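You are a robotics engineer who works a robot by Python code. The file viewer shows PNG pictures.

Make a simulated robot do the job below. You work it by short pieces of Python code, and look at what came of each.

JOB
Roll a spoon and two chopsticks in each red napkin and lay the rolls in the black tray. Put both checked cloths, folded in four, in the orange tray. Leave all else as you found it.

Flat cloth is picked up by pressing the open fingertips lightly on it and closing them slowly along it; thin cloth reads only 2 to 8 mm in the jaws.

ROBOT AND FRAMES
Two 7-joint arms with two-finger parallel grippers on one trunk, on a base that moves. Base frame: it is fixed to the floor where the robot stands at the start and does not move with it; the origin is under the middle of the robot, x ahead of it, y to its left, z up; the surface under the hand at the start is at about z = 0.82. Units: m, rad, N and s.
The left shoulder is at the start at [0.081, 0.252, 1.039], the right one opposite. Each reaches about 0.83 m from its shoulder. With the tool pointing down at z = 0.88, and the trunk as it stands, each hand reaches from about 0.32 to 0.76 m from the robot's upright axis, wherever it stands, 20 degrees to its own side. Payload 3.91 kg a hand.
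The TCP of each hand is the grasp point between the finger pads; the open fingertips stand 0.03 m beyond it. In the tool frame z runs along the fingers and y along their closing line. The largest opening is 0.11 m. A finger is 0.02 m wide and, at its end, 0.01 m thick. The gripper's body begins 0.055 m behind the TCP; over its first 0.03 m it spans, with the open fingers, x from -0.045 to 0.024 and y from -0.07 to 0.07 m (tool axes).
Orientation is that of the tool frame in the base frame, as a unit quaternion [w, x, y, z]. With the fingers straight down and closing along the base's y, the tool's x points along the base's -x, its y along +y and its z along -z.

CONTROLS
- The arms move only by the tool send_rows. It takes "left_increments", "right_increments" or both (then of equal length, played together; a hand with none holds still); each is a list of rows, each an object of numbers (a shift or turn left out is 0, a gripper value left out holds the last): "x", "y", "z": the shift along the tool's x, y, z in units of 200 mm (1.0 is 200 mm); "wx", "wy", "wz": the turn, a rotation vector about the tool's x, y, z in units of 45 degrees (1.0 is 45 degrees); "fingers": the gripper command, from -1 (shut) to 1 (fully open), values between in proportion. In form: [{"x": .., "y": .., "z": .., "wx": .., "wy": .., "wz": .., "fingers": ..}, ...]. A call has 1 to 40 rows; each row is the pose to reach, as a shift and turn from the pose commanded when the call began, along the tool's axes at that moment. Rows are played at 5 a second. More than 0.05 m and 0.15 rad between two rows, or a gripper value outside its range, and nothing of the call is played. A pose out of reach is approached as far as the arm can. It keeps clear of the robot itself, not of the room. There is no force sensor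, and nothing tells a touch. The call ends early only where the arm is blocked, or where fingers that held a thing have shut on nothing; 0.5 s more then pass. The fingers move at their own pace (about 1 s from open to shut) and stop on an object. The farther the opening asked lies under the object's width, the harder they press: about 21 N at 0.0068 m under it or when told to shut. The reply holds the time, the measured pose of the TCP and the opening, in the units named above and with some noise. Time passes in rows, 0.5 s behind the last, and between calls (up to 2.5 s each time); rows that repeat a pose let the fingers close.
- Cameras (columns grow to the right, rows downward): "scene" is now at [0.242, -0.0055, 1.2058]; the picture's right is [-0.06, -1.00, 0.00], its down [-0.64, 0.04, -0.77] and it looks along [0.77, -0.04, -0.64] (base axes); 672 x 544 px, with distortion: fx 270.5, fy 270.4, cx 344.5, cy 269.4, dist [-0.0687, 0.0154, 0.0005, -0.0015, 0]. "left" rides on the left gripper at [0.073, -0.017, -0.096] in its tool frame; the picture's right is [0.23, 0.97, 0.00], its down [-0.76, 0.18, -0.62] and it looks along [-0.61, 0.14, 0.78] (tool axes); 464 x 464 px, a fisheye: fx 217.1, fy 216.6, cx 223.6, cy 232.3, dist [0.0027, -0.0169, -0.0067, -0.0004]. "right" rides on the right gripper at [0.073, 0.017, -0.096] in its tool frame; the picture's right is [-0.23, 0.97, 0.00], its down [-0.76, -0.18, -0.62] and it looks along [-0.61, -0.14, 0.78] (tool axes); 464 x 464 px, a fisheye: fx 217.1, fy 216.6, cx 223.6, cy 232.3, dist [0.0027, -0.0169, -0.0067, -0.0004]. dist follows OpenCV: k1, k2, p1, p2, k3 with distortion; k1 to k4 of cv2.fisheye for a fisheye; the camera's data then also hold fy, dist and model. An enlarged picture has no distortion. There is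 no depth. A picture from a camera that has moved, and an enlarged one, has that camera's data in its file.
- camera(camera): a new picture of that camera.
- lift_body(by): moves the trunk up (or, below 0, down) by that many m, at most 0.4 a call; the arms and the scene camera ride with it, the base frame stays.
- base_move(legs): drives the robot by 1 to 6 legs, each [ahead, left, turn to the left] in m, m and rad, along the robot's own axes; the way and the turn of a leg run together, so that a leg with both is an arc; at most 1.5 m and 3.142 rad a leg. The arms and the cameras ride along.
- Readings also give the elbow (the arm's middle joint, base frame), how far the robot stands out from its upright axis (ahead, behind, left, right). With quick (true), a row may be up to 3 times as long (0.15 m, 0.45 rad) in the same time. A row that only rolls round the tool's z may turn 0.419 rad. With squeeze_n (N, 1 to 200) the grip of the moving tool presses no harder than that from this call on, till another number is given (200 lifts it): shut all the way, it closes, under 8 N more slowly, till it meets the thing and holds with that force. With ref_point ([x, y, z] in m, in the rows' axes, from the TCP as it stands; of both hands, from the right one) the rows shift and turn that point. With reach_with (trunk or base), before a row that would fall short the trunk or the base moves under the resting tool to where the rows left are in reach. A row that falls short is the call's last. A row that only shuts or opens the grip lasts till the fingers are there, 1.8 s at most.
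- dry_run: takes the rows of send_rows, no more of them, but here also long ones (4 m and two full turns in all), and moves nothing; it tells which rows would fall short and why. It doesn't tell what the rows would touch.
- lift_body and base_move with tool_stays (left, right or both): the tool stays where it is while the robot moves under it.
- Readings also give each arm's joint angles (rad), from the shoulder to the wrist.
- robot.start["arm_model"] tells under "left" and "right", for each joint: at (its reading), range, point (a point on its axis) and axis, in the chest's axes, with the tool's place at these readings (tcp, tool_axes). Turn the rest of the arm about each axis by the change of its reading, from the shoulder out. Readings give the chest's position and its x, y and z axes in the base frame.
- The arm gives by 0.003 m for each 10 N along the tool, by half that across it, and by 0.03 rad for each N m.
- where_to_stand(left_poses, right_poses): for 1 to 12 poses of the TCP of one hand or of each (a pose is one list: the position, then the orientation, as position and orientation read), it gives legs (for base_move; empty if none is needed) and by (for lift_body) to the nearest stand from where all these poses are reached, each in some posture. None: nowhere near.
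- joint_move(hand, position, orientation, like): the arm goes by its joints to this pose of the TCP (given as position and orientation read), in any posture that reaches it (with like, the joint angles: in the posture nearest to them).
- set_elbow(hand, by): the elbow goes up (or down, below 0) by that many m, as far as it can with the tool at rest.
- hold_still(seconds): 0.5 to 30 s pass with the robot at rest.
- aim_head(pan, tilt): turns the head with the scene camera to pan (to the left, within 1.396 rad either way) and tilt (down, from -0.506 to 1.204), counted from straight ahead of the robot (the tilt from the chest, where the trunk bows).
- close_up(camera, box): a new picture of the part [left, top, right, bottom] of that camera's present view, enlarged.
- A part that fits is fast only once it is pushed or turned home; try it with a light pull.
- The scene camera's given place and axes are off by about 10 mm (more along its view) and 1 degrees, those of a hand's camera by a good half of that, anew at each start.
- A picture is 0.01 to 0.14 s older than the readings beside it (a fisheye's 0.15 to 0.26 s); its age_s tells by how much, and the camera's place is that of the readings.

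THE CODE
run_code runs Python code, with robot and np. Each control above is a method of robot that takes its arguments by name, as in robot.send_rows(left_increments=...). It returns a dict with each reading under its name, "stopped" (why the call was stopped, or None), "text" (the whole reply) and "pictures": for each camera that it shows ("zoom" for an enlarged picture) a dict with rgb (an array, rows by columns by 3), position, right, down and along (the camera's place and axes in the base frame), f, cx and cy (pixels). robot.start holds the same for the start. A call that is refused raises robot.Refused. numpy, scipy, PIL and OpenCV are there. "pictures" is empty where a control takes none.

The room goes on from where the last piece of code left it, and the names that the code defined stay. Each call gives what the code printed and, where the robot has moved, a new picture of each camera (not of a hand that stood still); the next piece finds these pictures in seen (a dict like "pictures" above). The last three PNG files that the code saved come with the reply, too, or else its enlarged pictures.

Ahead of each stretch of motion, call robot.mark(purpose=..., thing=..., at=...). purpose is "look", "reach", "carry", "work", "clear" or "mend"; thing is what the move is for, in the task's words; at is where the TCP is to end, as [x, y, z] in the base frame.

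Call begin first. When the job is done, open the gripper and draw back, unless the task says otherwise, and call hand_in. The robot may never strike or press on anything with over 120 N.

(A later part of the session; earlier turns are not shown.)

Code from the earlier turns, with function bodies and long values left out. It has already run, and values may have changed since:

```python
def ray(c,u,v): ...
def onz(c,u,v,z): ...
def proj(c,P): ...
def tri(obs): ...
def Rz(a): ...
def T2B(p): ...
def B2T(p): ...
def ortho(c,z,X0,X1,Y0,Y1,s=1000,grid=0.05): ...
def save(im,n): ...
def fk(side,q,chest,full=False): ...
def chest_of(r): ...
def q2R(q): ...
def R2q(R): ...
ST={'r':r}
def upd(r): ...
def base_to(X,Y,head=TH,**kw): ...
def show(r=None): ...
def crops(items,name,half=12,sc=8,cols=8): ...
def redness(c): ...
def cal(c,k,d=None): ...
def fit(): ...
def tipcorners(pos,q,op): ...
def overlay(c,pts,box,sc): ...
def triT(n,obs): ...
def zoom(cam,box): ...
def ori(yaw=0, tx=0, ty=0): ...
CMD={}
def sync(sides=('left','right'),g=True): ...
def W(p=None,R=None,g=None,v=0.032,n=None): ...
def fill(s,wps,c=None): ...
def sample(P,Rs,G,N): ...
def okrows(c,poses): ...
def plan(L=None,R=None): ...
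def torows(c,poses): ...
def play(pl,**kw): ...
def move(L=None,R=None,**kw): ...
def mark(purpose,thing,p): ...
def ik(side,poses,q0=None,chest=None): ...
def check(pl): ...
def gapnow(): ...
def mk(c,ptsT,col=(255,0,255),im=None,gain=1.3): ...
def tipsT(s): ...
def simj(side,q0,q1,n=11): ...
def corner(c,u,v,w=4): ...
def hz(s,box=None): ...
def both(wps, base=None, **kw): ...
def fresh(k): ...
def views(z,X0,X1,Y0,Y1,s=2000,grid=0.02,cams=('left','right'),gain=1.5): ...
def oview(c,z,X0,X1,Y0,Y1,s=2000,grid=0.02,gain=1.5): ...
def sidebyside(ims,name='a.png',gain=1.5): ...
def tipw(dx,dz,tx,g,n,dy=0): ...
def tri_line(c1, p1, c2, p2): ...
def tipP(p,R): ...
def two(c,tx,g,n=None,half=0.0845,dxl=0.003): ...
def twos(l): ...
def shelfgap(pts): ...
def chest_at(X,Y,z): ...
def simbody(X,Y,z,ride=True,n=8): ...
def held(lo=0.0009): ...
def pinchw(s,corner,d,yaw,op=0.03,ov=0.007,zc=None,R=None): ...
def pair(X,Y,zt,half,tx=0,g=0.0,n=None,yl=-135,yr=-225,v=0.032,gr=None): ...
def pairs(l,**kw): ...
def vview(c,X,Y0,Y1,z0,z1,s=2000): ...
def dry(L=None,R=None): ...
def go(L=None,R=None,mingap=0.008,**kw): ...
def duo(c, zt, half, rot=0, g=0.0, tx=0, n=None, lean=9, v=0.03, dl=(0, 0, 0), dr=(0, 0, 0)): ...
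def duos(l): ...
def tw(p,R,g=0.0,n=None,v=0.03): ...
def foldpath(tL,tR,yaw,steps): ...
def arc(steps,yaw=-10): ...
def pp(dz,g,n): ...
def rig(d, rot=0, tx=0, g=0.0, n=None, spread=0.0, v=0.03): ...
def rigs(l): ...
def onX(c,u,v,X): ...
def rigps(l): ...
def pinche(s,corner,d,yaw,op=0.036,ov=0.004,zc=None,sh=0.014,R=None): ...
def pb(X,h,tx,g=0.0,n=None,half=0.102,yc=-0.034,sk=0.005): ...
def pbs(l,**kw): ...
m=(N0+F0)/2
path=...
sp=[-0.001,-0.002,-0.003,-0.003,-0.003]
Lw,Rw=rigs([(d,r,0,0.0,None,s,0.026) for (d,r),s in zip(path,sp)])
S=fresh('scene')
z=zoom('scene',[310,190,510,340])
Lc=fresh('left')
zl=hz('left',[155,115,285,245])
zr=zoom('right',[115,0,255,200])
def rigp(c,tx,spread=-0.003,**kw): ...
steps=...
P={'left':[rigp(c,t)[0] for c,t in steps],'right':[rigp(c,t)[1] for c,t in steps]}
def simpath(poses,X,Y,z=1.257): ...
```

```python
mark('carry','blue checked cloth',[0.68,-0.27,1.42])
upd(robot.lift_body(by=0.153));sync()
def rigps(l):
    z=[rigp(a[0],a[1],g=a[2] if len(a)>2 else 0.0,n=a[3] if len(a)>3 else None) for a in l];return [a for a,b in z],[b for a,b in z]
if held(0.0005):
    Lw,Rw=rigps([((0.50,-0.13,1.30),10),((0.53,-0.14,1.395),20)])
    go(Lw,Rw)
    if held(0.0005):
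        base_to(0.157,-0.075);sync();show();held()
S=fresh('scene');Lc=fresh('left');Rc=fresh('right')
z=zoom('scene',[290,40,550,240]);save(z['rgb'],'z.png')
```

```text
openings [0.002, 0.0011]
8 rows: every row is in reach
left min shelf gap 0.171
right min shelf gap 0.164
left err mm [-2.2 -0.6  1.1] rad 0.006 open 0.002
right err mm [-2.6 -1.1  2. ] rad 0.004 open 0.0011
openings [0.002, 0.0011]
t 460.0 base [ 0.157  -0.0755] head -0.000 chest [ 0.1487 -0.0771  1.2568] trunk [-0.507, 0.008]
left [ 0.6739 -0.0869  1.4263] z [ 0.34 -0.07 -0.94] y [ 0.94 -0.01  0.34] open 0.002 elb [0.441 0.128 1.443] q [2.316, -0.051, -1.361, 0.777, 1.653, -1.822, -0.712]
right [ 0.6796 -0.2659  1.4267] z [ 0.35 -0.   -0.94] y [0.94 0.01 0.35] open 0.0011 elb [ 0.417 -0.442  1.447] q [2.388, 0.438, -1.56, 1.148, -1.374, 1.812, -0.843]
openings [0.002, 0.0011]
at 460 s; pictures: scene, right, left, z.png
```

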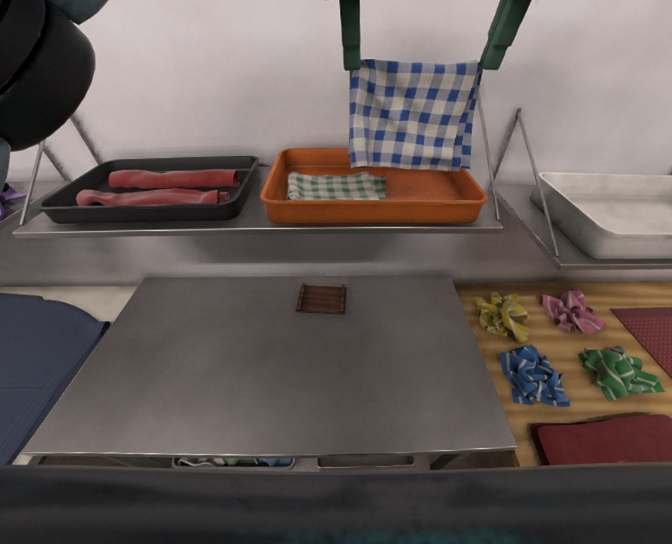

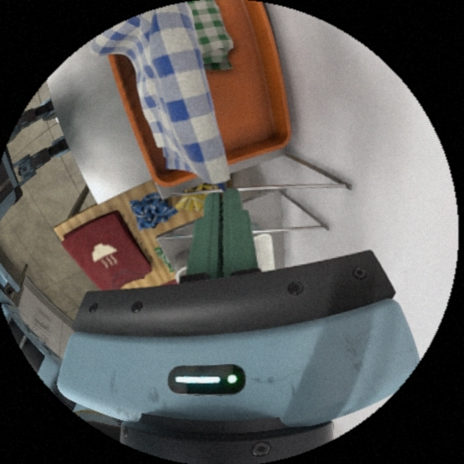

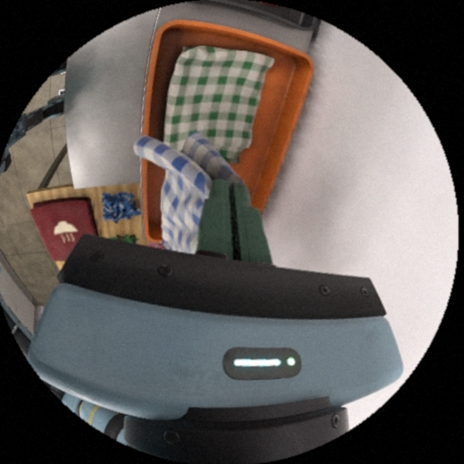

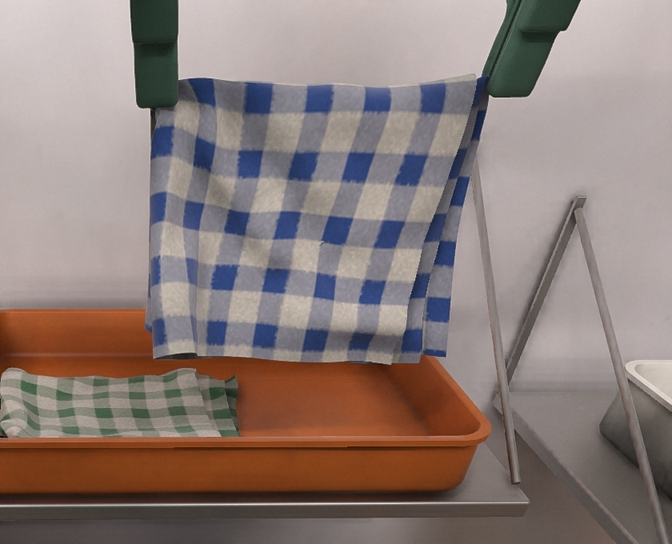

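```python
zl=hz('left',[125,110,275,260]);zr=zoom('right',[110,60,260,210])
sidebyside([zl['rgb'],zr['rgb']],'b.png',1.3)
triT('near leg',[(z,165,358),(Lc,139,143)]);triT('far leg',[(z,147,329),(Lc,194,133)])
triT('rod low',[(S,498,218),(Rc,160,189)]) if False else None
print(B2T(onz(S,498,218,1.177)).round(3));triT('rod top',[(S,478,86),(Rc,349,186)])
sidebyside([oview(c,1.26,0.58,0.80,-0.32,-0.04,2000,0.02,1.0) for c in (Lc,Rc)],'a.png',1.2)
```

```text
near leg [ 0.6282 -0.0977  1.2769] [0.0003, 0.0003]
far leg [ 0.6901 -0.088   1.2692] [0.0003, 0.0003]
[ 0.662 -0.352  1.177]
rod top [ 0.8837 -0.3416  1.3406] [0.0036, 0.0036]
at 463 s; pictures: b.png, a.png
```

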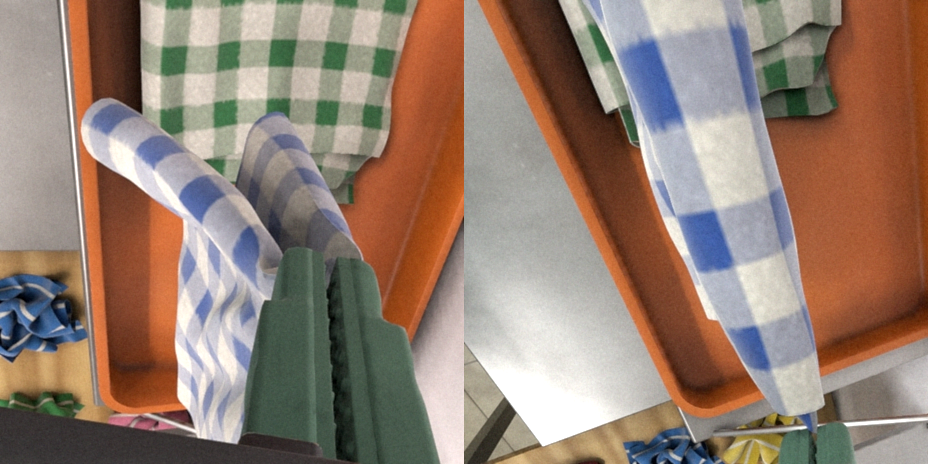

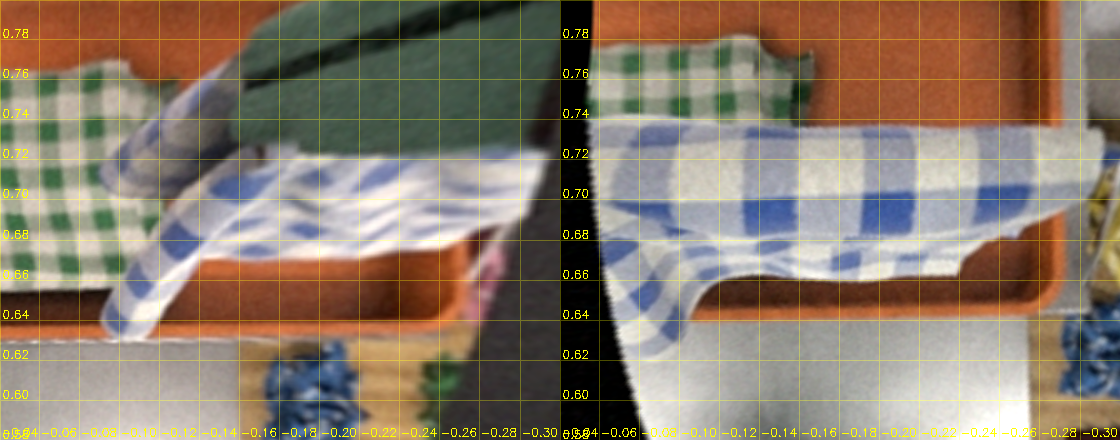

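```python
yc=-0.182
Lw,Rw=rigps([((0.672,yc,1.35),20,0.0,2),((0.692,yc,1.327),20,0.0,1),((0.724,yc,1.307),20,0.0,1),((0.758,yc,1.279),20,0.0,2)])
mark('carry','blue checked cloth',rigp((0.812,yc,1.205),22)[1]['p'])
go(Lw,Rw);held()
S=fresh('scene');Lc=fresh('left');Rc=fresh('right')
z=zoom('scene',[330,105,500,235]);save(z['rgb'],'z.png')
sidebyside([oview(c,1.19,0.62,0.88,-0.32,-0.04,2200,0.02,1.0) for c in (Lc,Rc)],'b.png',1.3)
```

```text
6 rows: every row is in reach
left min shelf gap 0.132
right min shelf gap 0.125
left err mm [ 0.3 -0.3  0.5] rad 0.004 open 0.002
right err mm [ 0.4 -0.4 -0.2] rad 0.002 open 0.0011
openings [0.002, 0.0011]
at 465 s; pictures: scene, right, left, z.png, b.png
```

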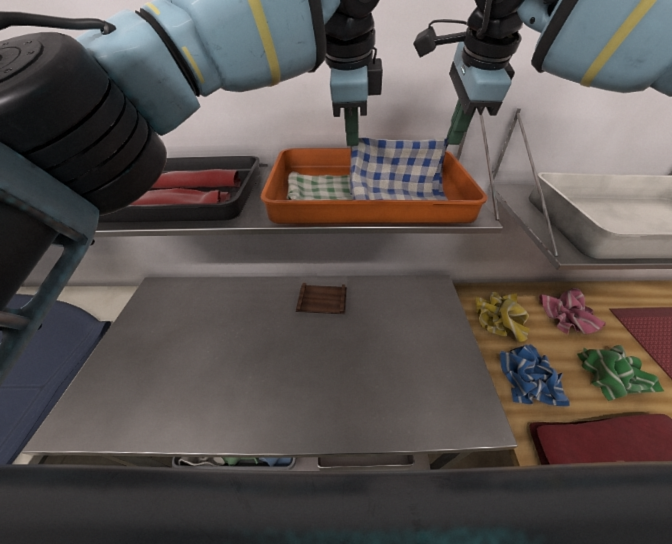

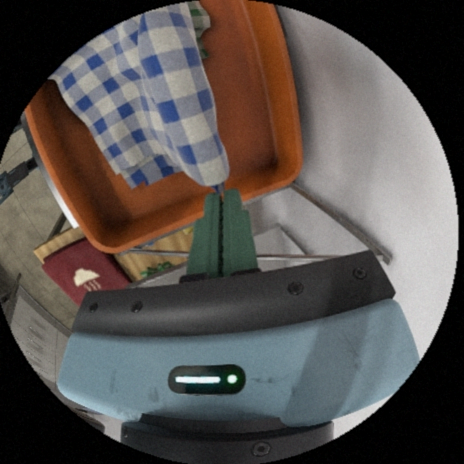

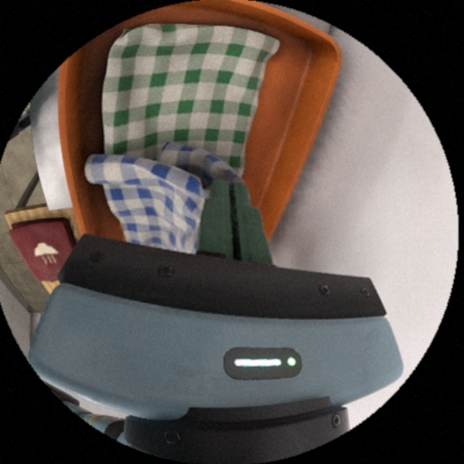

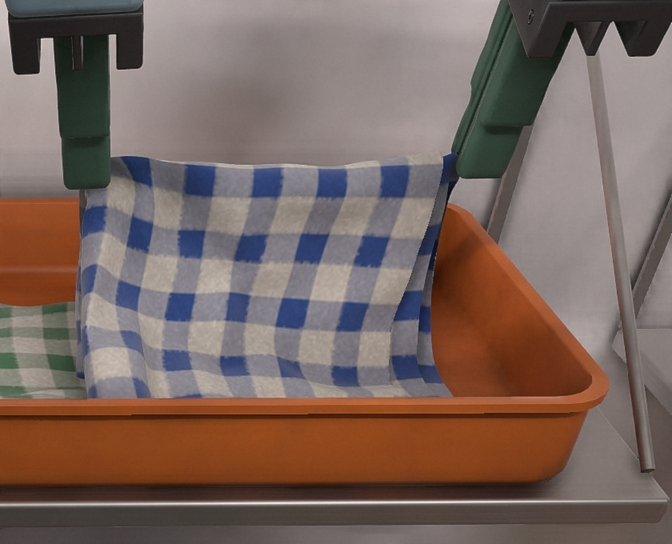

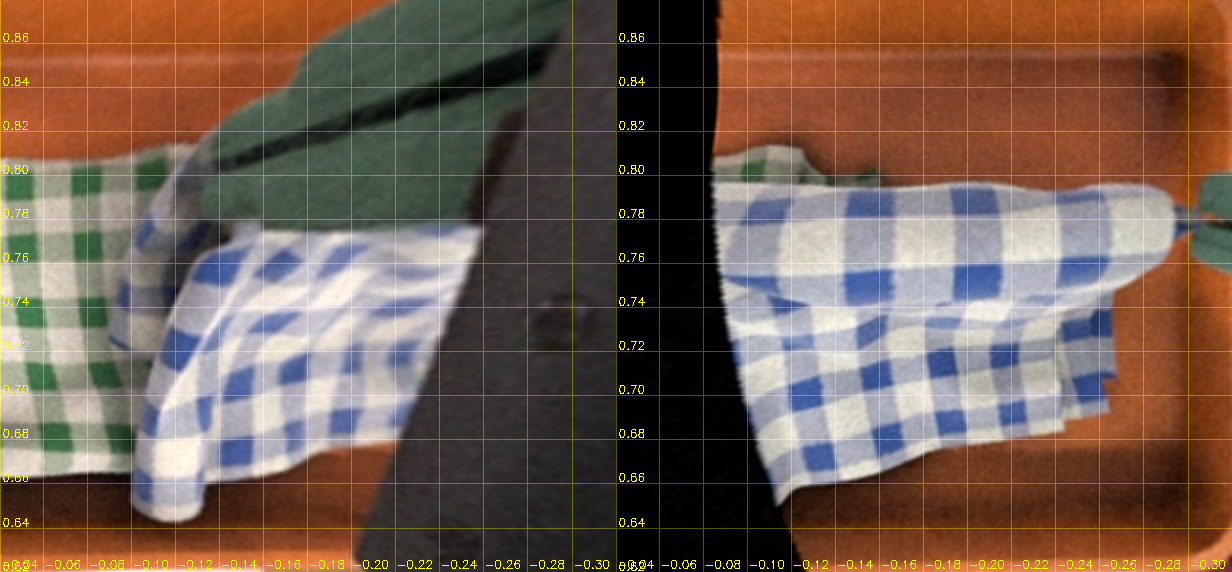

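```python
Lw,Rw=rigps([((0.795,yc,1.256),24,0.0,2),((0.82,yc,1.232),27,0.0,2),((0.831,yc,1.208),28,0.0,2)])
go(Lw,Rw);held()
S=fresh('scene');Lc=fresh('left');Rc=fresh('right')
z=zoom('scene',[330,115,500,235]);save(z['rgb'],'z.png')
sidebyside([oview(c,1.195,0.62,0.88,-0.32,-0.04,2200,0.02,1.0) for c in (Lc,Rc)],'b.png',1.3)
```

```text
6 rows: every row is in reach
left min shelf gap 0.080
right min shelf gap 0.073
left err mm [ 1.2 -0.2  0.3] rad 0.005 open 0.002
right err mm [ 1.1 -0.3 -0.5] rad 0.005 open 0.0011
openings [0.002, 0.0011]
at 467 s; pictures: scene, right, left, z.png, b.png
```

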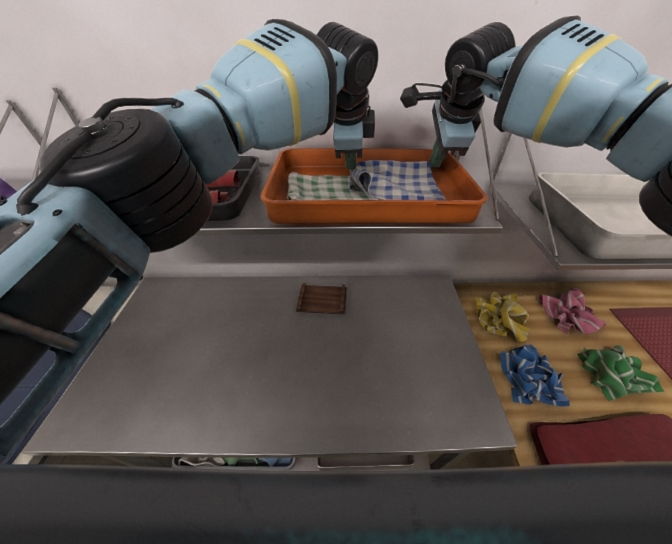

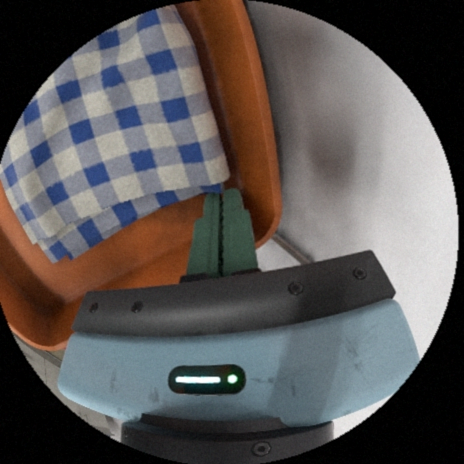

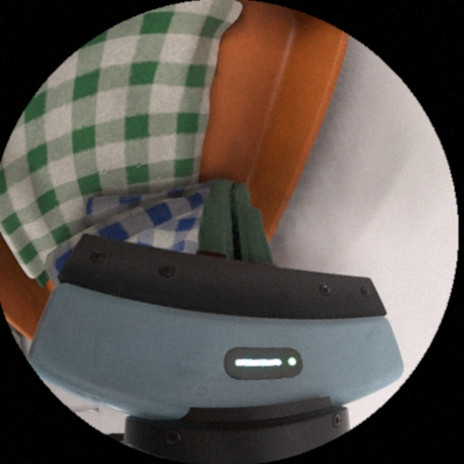

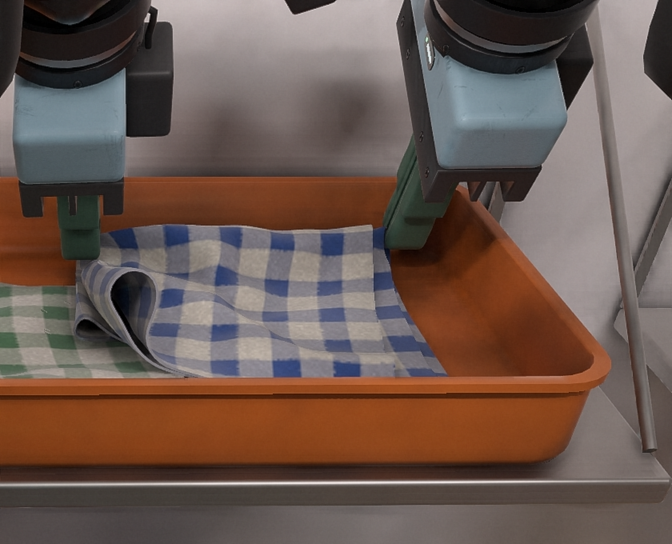

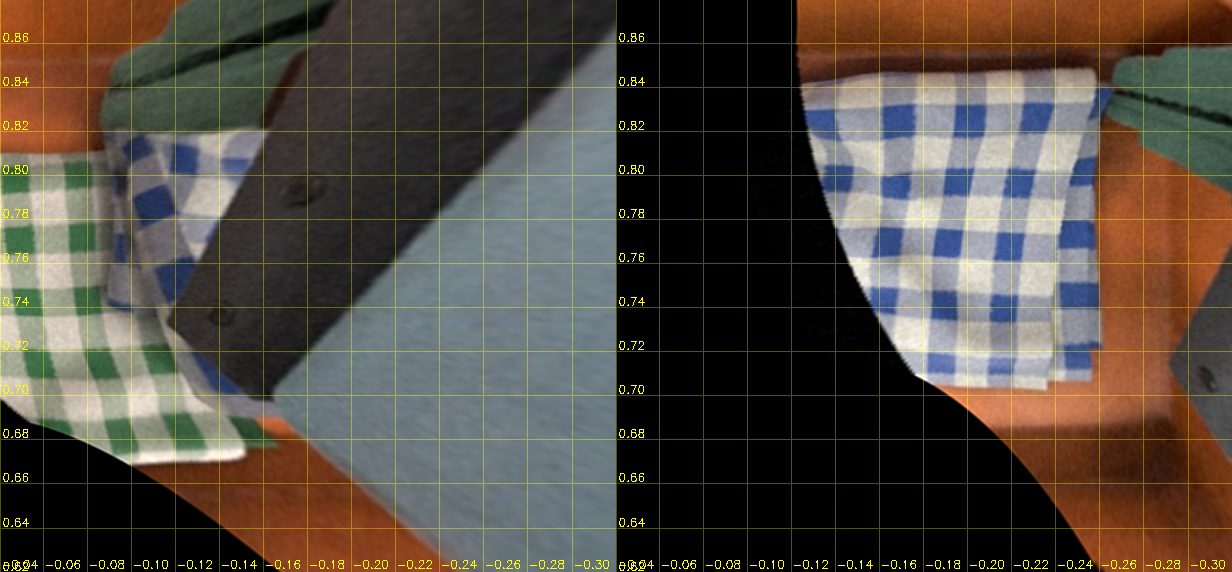

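```python
Lw,Rw=rigps([((0.829,yc,1.2095),28,0.018,1),((0.829,yc,1.2095),28,0.018,1),((0.82,yc,1.235),27,0.018,2),((0.785,yc+0.004,1.268),22,0.018,2)])
mark('clear','blue checked cloth',Rw[-1]['p'])
go(Lw,Rw)
S=fresh('scene');Lc=fresh('left');Rc=fresh('right')
z=zoom('scene',[330,135,470,225]);save(z['rgb'],'z.png')
sidebyside([oview(c,1.195,0.62,0.88,-0.32,-0.04,2200,0.02,1.0) for c in (Lc,Rc)],'b.png',1.3)
```

```text
6 rows: every row is in reach
left min shelf gap 0.082
right min shelf gap 0.075
left err mm [ 0.6  0.4 -0.7] rad 0.002 open 0.0178
right err mm [ 0.4 -0.  -1.2] rad 0.001 open 0.018
at 468 s; pictures: scene, right, left, z.png, b.png
```

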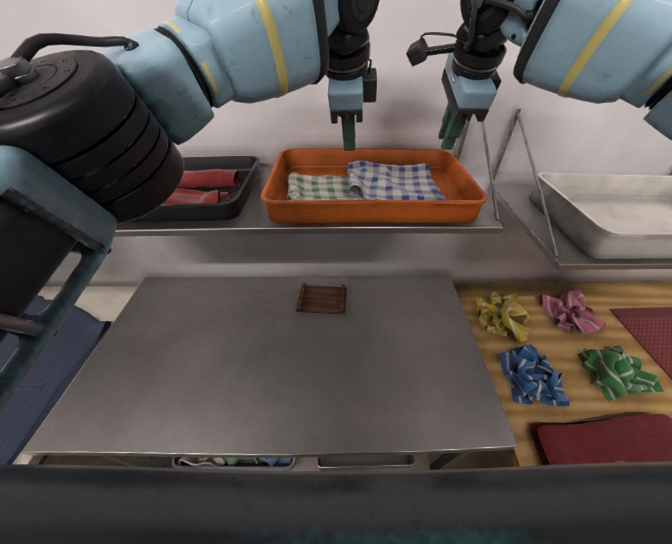

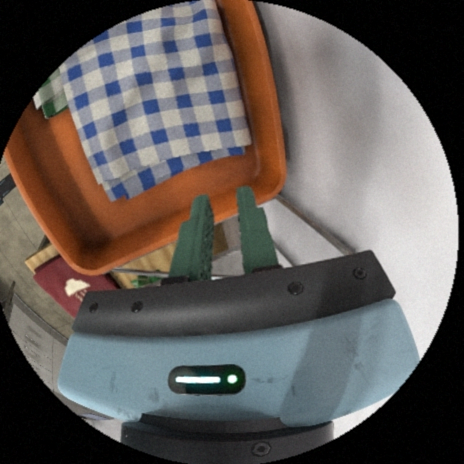

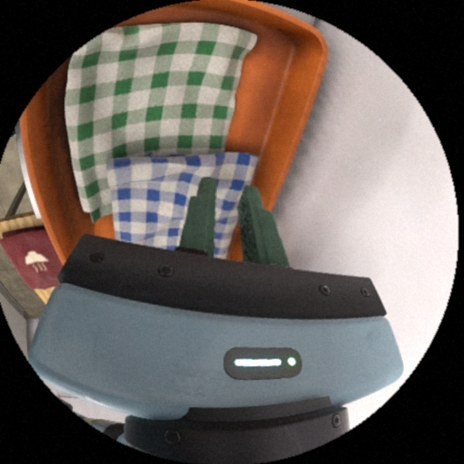

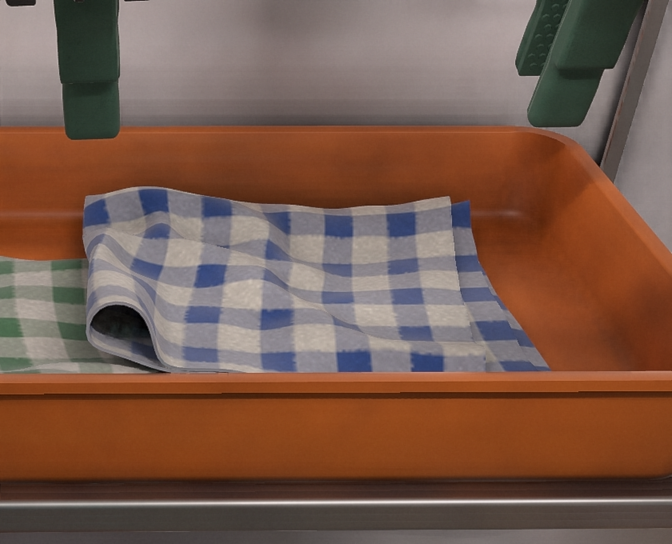

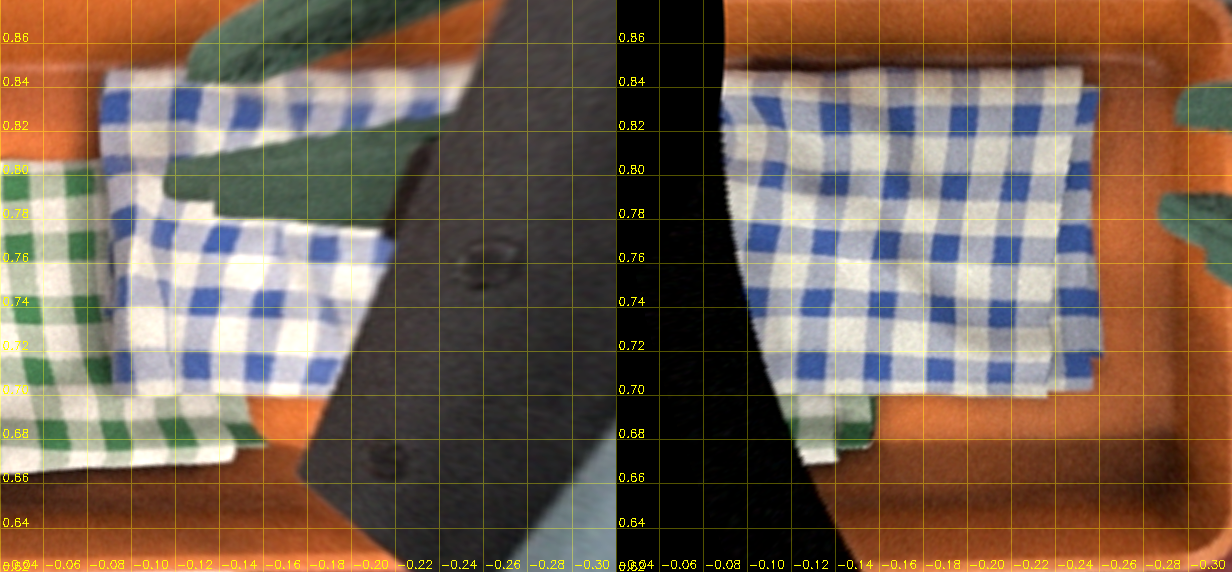

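```python
zl=hz('left',[90,120,270,260]);zr=zoom('right',[40,0,260,210])
sidebyside([zl['rgb'],zr['rgb']],'b.png',1.2)
def onXz(c,u,v,X): return onX(c,u,v,X).round(4)
for X in(0.70,0.71): print(X,'top',onXz(z,118,302,X),'left',onXz(z,87,335,X),'bottom',onXz(z,130,362,X))
print('far top',onXz(z,150,187,0.84),'far right',onXz(z,450,198,0.845))
```

```text
0.7 top [ 0.7    -0.1001  1.2161] left [ 0.7    -0.089   1.2029] bottom [ 0.7    -0.1055  1.1918]
0.71 top [ 0.71   -0.1006  1.2112] left [ 0.71   -0.0892  1.1977] bottom [ 0.71   -0.1061  1.1863]
far top [ 0.84   -0.1192  1.2026] far right [ 0.845  -0.2583  1.1962]
at 468 s; pictures: b.png
```

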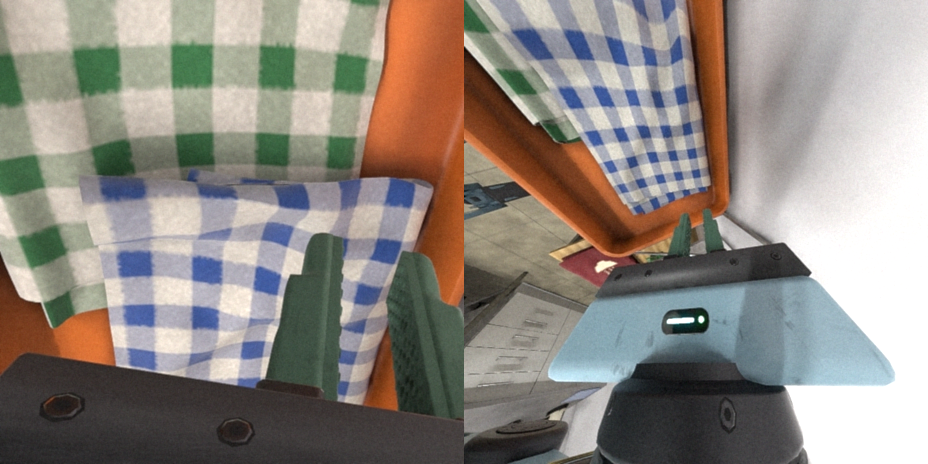

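```python
Rp=ori(-90,6)
Lw=[tw([0.735,-0.100,1.245],Rp,0.022,n=3),tw([0.727,-0.100,1.215],Rp,0.022,n=2),tw([0.727,-0.097,1.196],Rp,0.022,n=2),W(n=1),tw([0.722,-0.097,1.235],Rp,0.022,n=2),tw([0.66,-0.05,1.29],ori(-90,6),0.06)]
Rw=[tw([0.72,-0.285,1.30],ori(-90,14),0.04,n=3),tw([0.63,-0.29,1.31],ori(-90,6),0.06,n=4)]
mark('work','blue checked cloth',Lw[2]['p'])
go(Lw,Rw)
S=fresh('scene');Lc=fresh('left');Rc=fresh('right')
z=zoom('scene',[255,125,495,235]);save(z['rgb'],'z.png')
sidebyside([oview(c,1.195,0.62,0.88,-0.32,0.06,2000,0.02,1.0) for c in (Lc,Rc)],'b.png',1.3)
```

```text
14 rows: left hand would fall short: row 2, 3 (row 2: the arm would meet the robot's body; short by 0.005 m and 0.035 rad; another posture of the arm reaches the last pose; with reach_with the robot looks for a place from which the rows are in reach)
Traceback (most recent call last):
  File "code153", line 6, in <module>
    go(Lw,Rw)
    ~~^^^^^^^
  File "code68", line 7, in go
    pl=dry(L,R)
  File "code68", line 4, in dry
    if 'every row is in reach' not in r['text']: raise RuntimeError('dry run falls short')
                                                 ^^^^^^^^^^^^^^^^^^^^^^^^^^^^^^^^^^^^^^^^^
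RuntimeError: dry run falls short
at 468 s; pictures: scene
```

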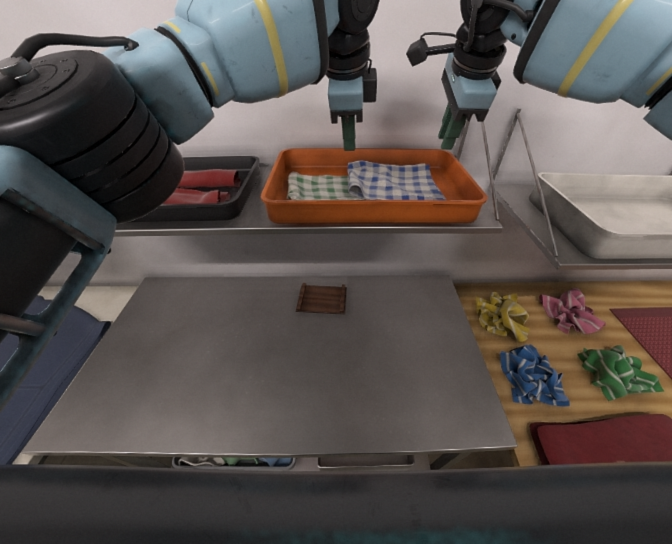

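```python
Rp=ori(-90,12)
Lw=[tw([0.738,-0.096,1.25],Rp,0.022,n=3),tw([0.728,-0.100,1.217],Rp,0.022,n=2),tw([0.728,-0.097,1.198],Rp,0.022,n=2),W(n=1),tw([0.722,-0.095,1.237],Rp,0.022,n=2),tw([0.65,-0.02,1.29],ori(-90,8),0.06)]
Rw=[tw([0.73,-0.31,1.305],ori(-90,16),0.04,n=3),tw([0.62,-0.32,1.31],ori(-90,8),0.06,n=4)]
mark('work','blue checked cloth',Lw[2]['p'])
go(Lw,Rw)
S=fresh('scene');Lc=fresh('left');Rc=fresh('right')
z=zoom('scene',[255,125,495,235]);save(z['rgb'],'z.png')
sidebyside([oview(c,1.195,0.62,0.88,-0.32,0.06,2000,0.02,1.0) for c in (Lc,Rc)],'b.png',1.3)
```

```text
14 rows: every row is in reach
left min shelf gap 0.089
right min shelf gap 0.114
left err mm [ 0.3 -0.2 -0.3] rad 0.004 open 0.0599
right err mm [ 1.1 -0.3 -0.9] rad 0.005 open 0.0601
at 472 s; pictures: scene, right, left, z.png, b.png
```

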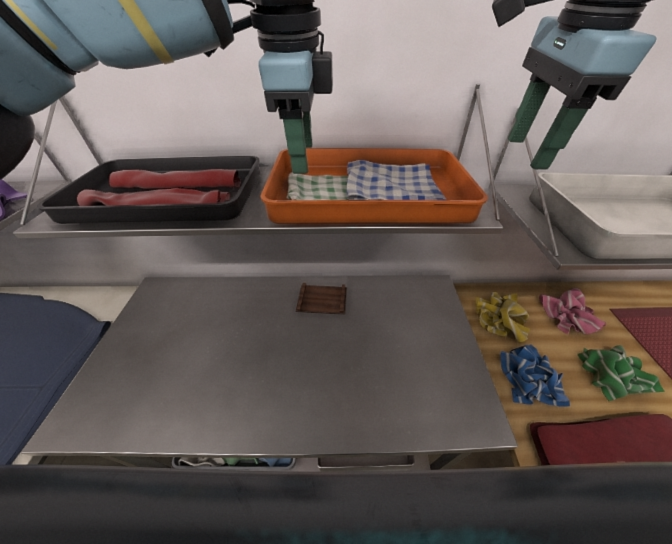

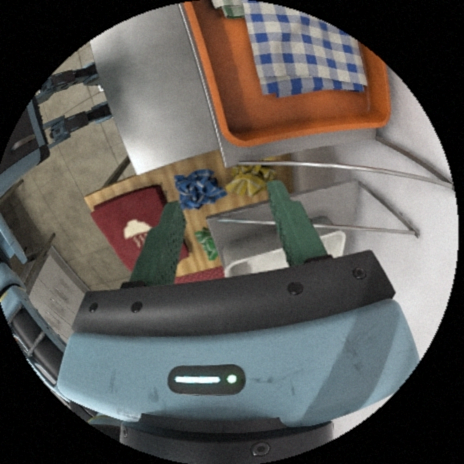

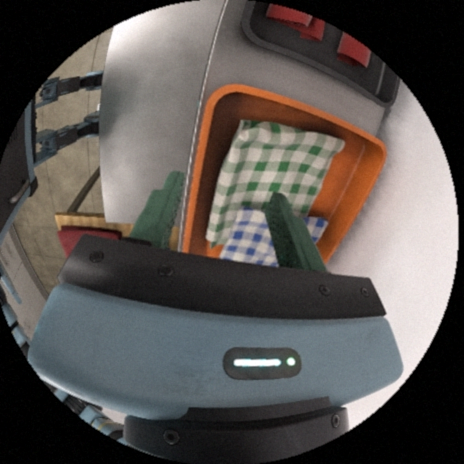

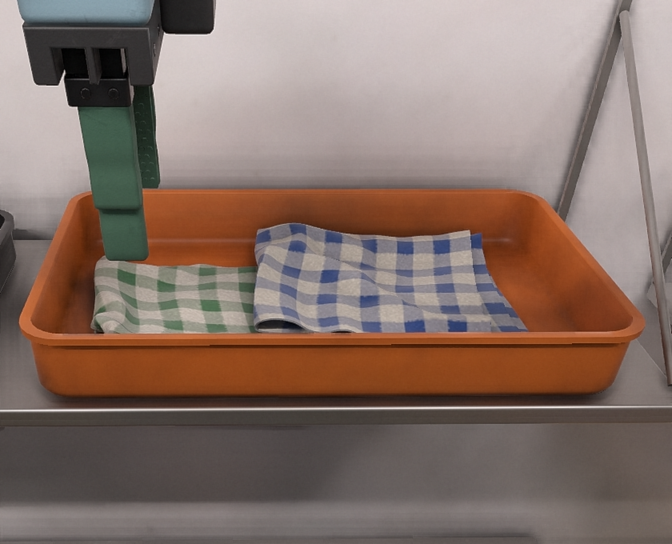

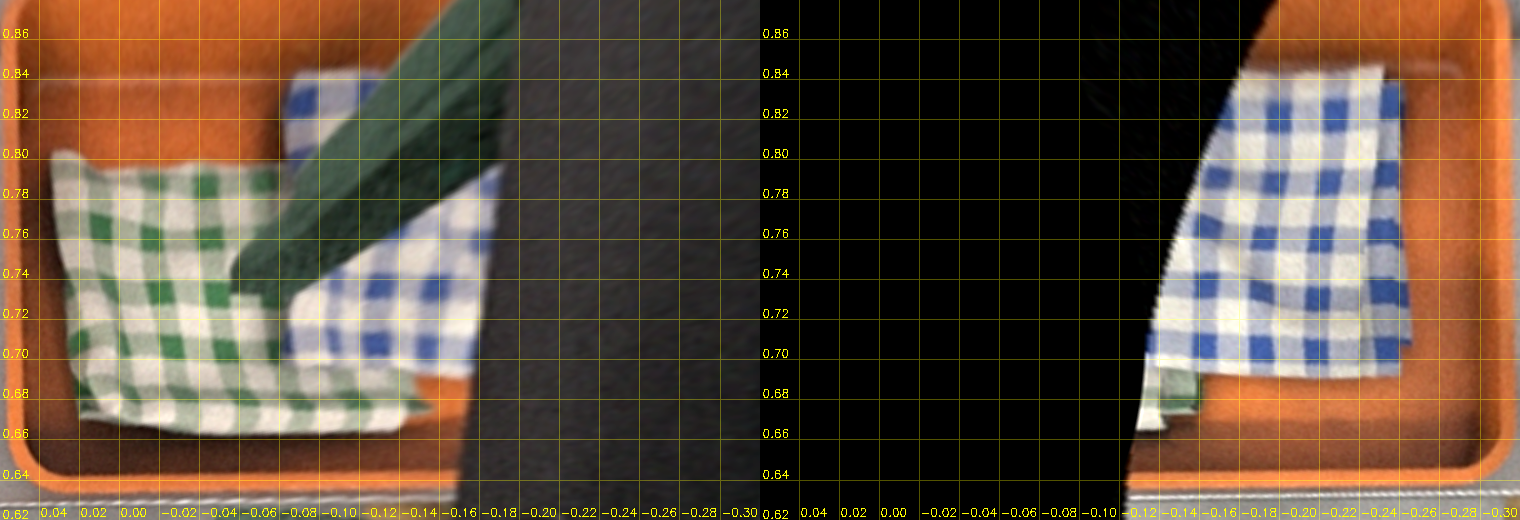

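```python
show()
S=fresh('scene')
z1=zoom('scene',[35,135,270,240]);save(np.clip(z1['rgb']*1.4,0,255).astype(np.uint8),'a.png')
z2=zoom('scene',[270,140,460,225]);save(z2['rgb'],'b.png')
save(S['rgb'],'s.png')
```

```text
t 471.6 base [ 0.1571 -0.0755] head -0.000 chest [ 0.1497 -0.0773  1.2569] trunk [-0.507, 0.008]
left [ 0.6461 -0.0202  1.3194] z [ 0.14 -0.   -0.99] y [ 0.99 -0.    0.14] open 0.0599 elb [0.465 0.226 1.401] q [2.178, 0.243, -1.47, 1.265, 1.812, -1.822, -0.504]
right [ 0.6169 -0.3203  1.3388] z [ 0.14 -0.   -0.99] y [0.99 0.   0.14] open 0.0601 elb [ 0.391 -0.524  1.411] q [2.351, 0.714, -1.644, 1.538, -1.208, 1.826, -0.717]
at 472 s; pictures: a.png, b.png, s.png
```

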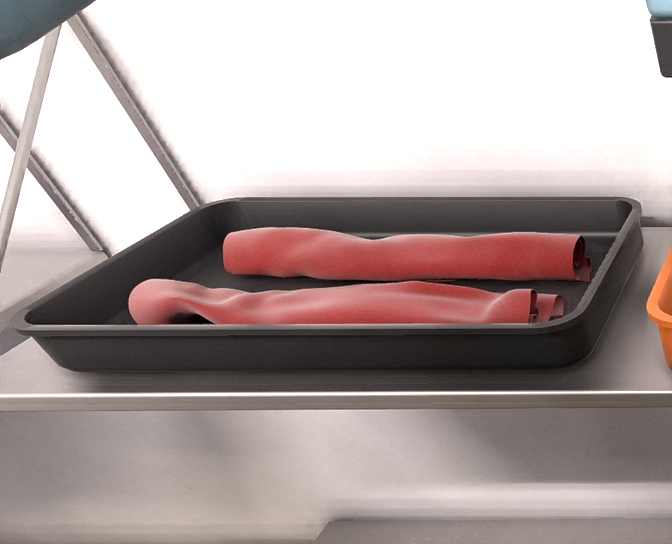

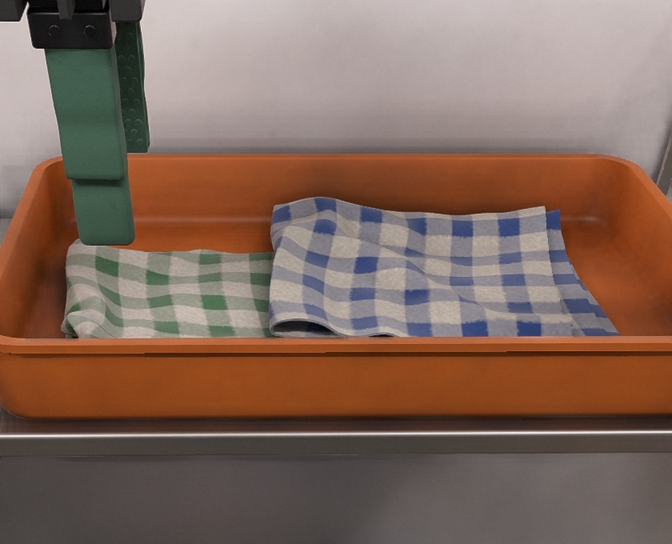

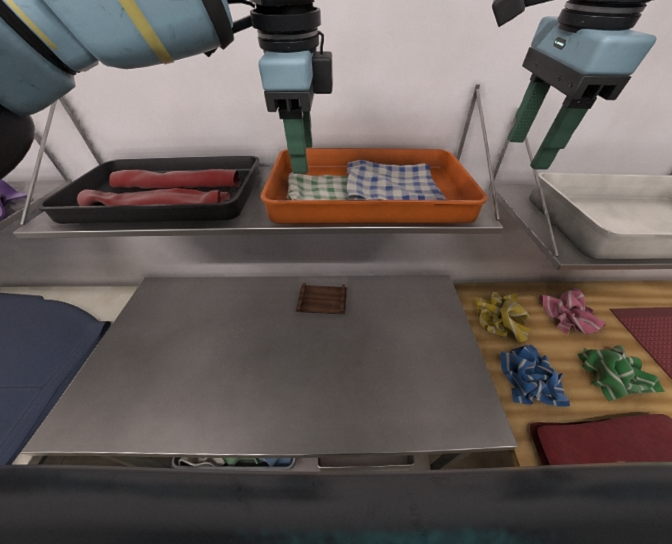

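```python
mark('clear','checked cloths',CMD['right']['p']+[-0.15,0,0])
base_to(0.007,-0.0755);sync();show()
S=fresh('scene')
z=zoom('scene',[95,100,485,215]);save(np.clip(z['rgb']*1.15,0,255).astype(np.uint8),'z.png')
```

```text
t 473.5 base [ 0.0106 -0.0774] head 0.003 chest [ 0.0013 -0.0774  1.2569] trunk [-0.507, 0.007]
left [ 0.4981 -0.0201  1.3186] z [ 0.14 -0.   -0.99] y [ 0.99 -0.    0.14] open 0.0599 elb [0.317 0.225 1.4  ] q [2.176, 0.241, -1.468, 1.264, 1.812, -1.822, -0.504]
right [ 0.4685 -0.3204  1.3384] z [ 0.14 -0.   -0.99] y [0.99 0.   0.14] open 0.0601 elb [ 0.241 -0.524  1.411] q [2.351, 0.714, -1.644, 1.538, -1.21, 1.826, -0.717]
at 474 s; pictures: scene, right, left, z.png
```

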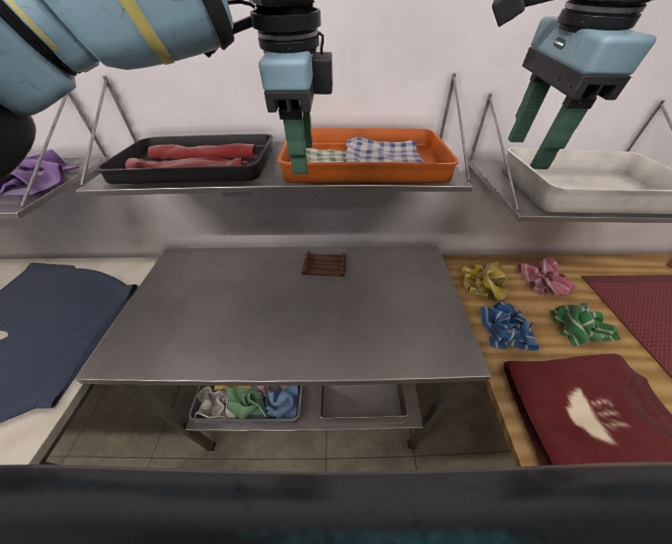

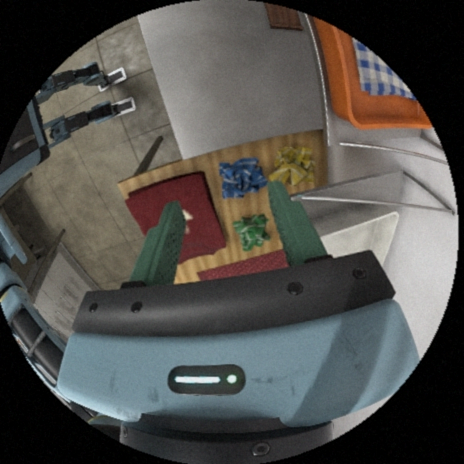

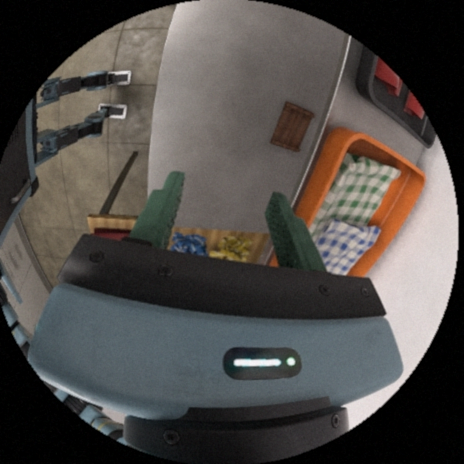

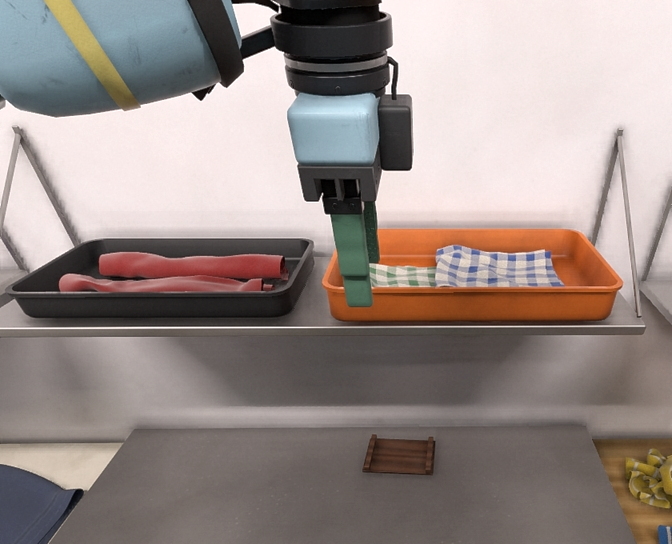

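Request:
hand_in()

```text
Handed in.
```

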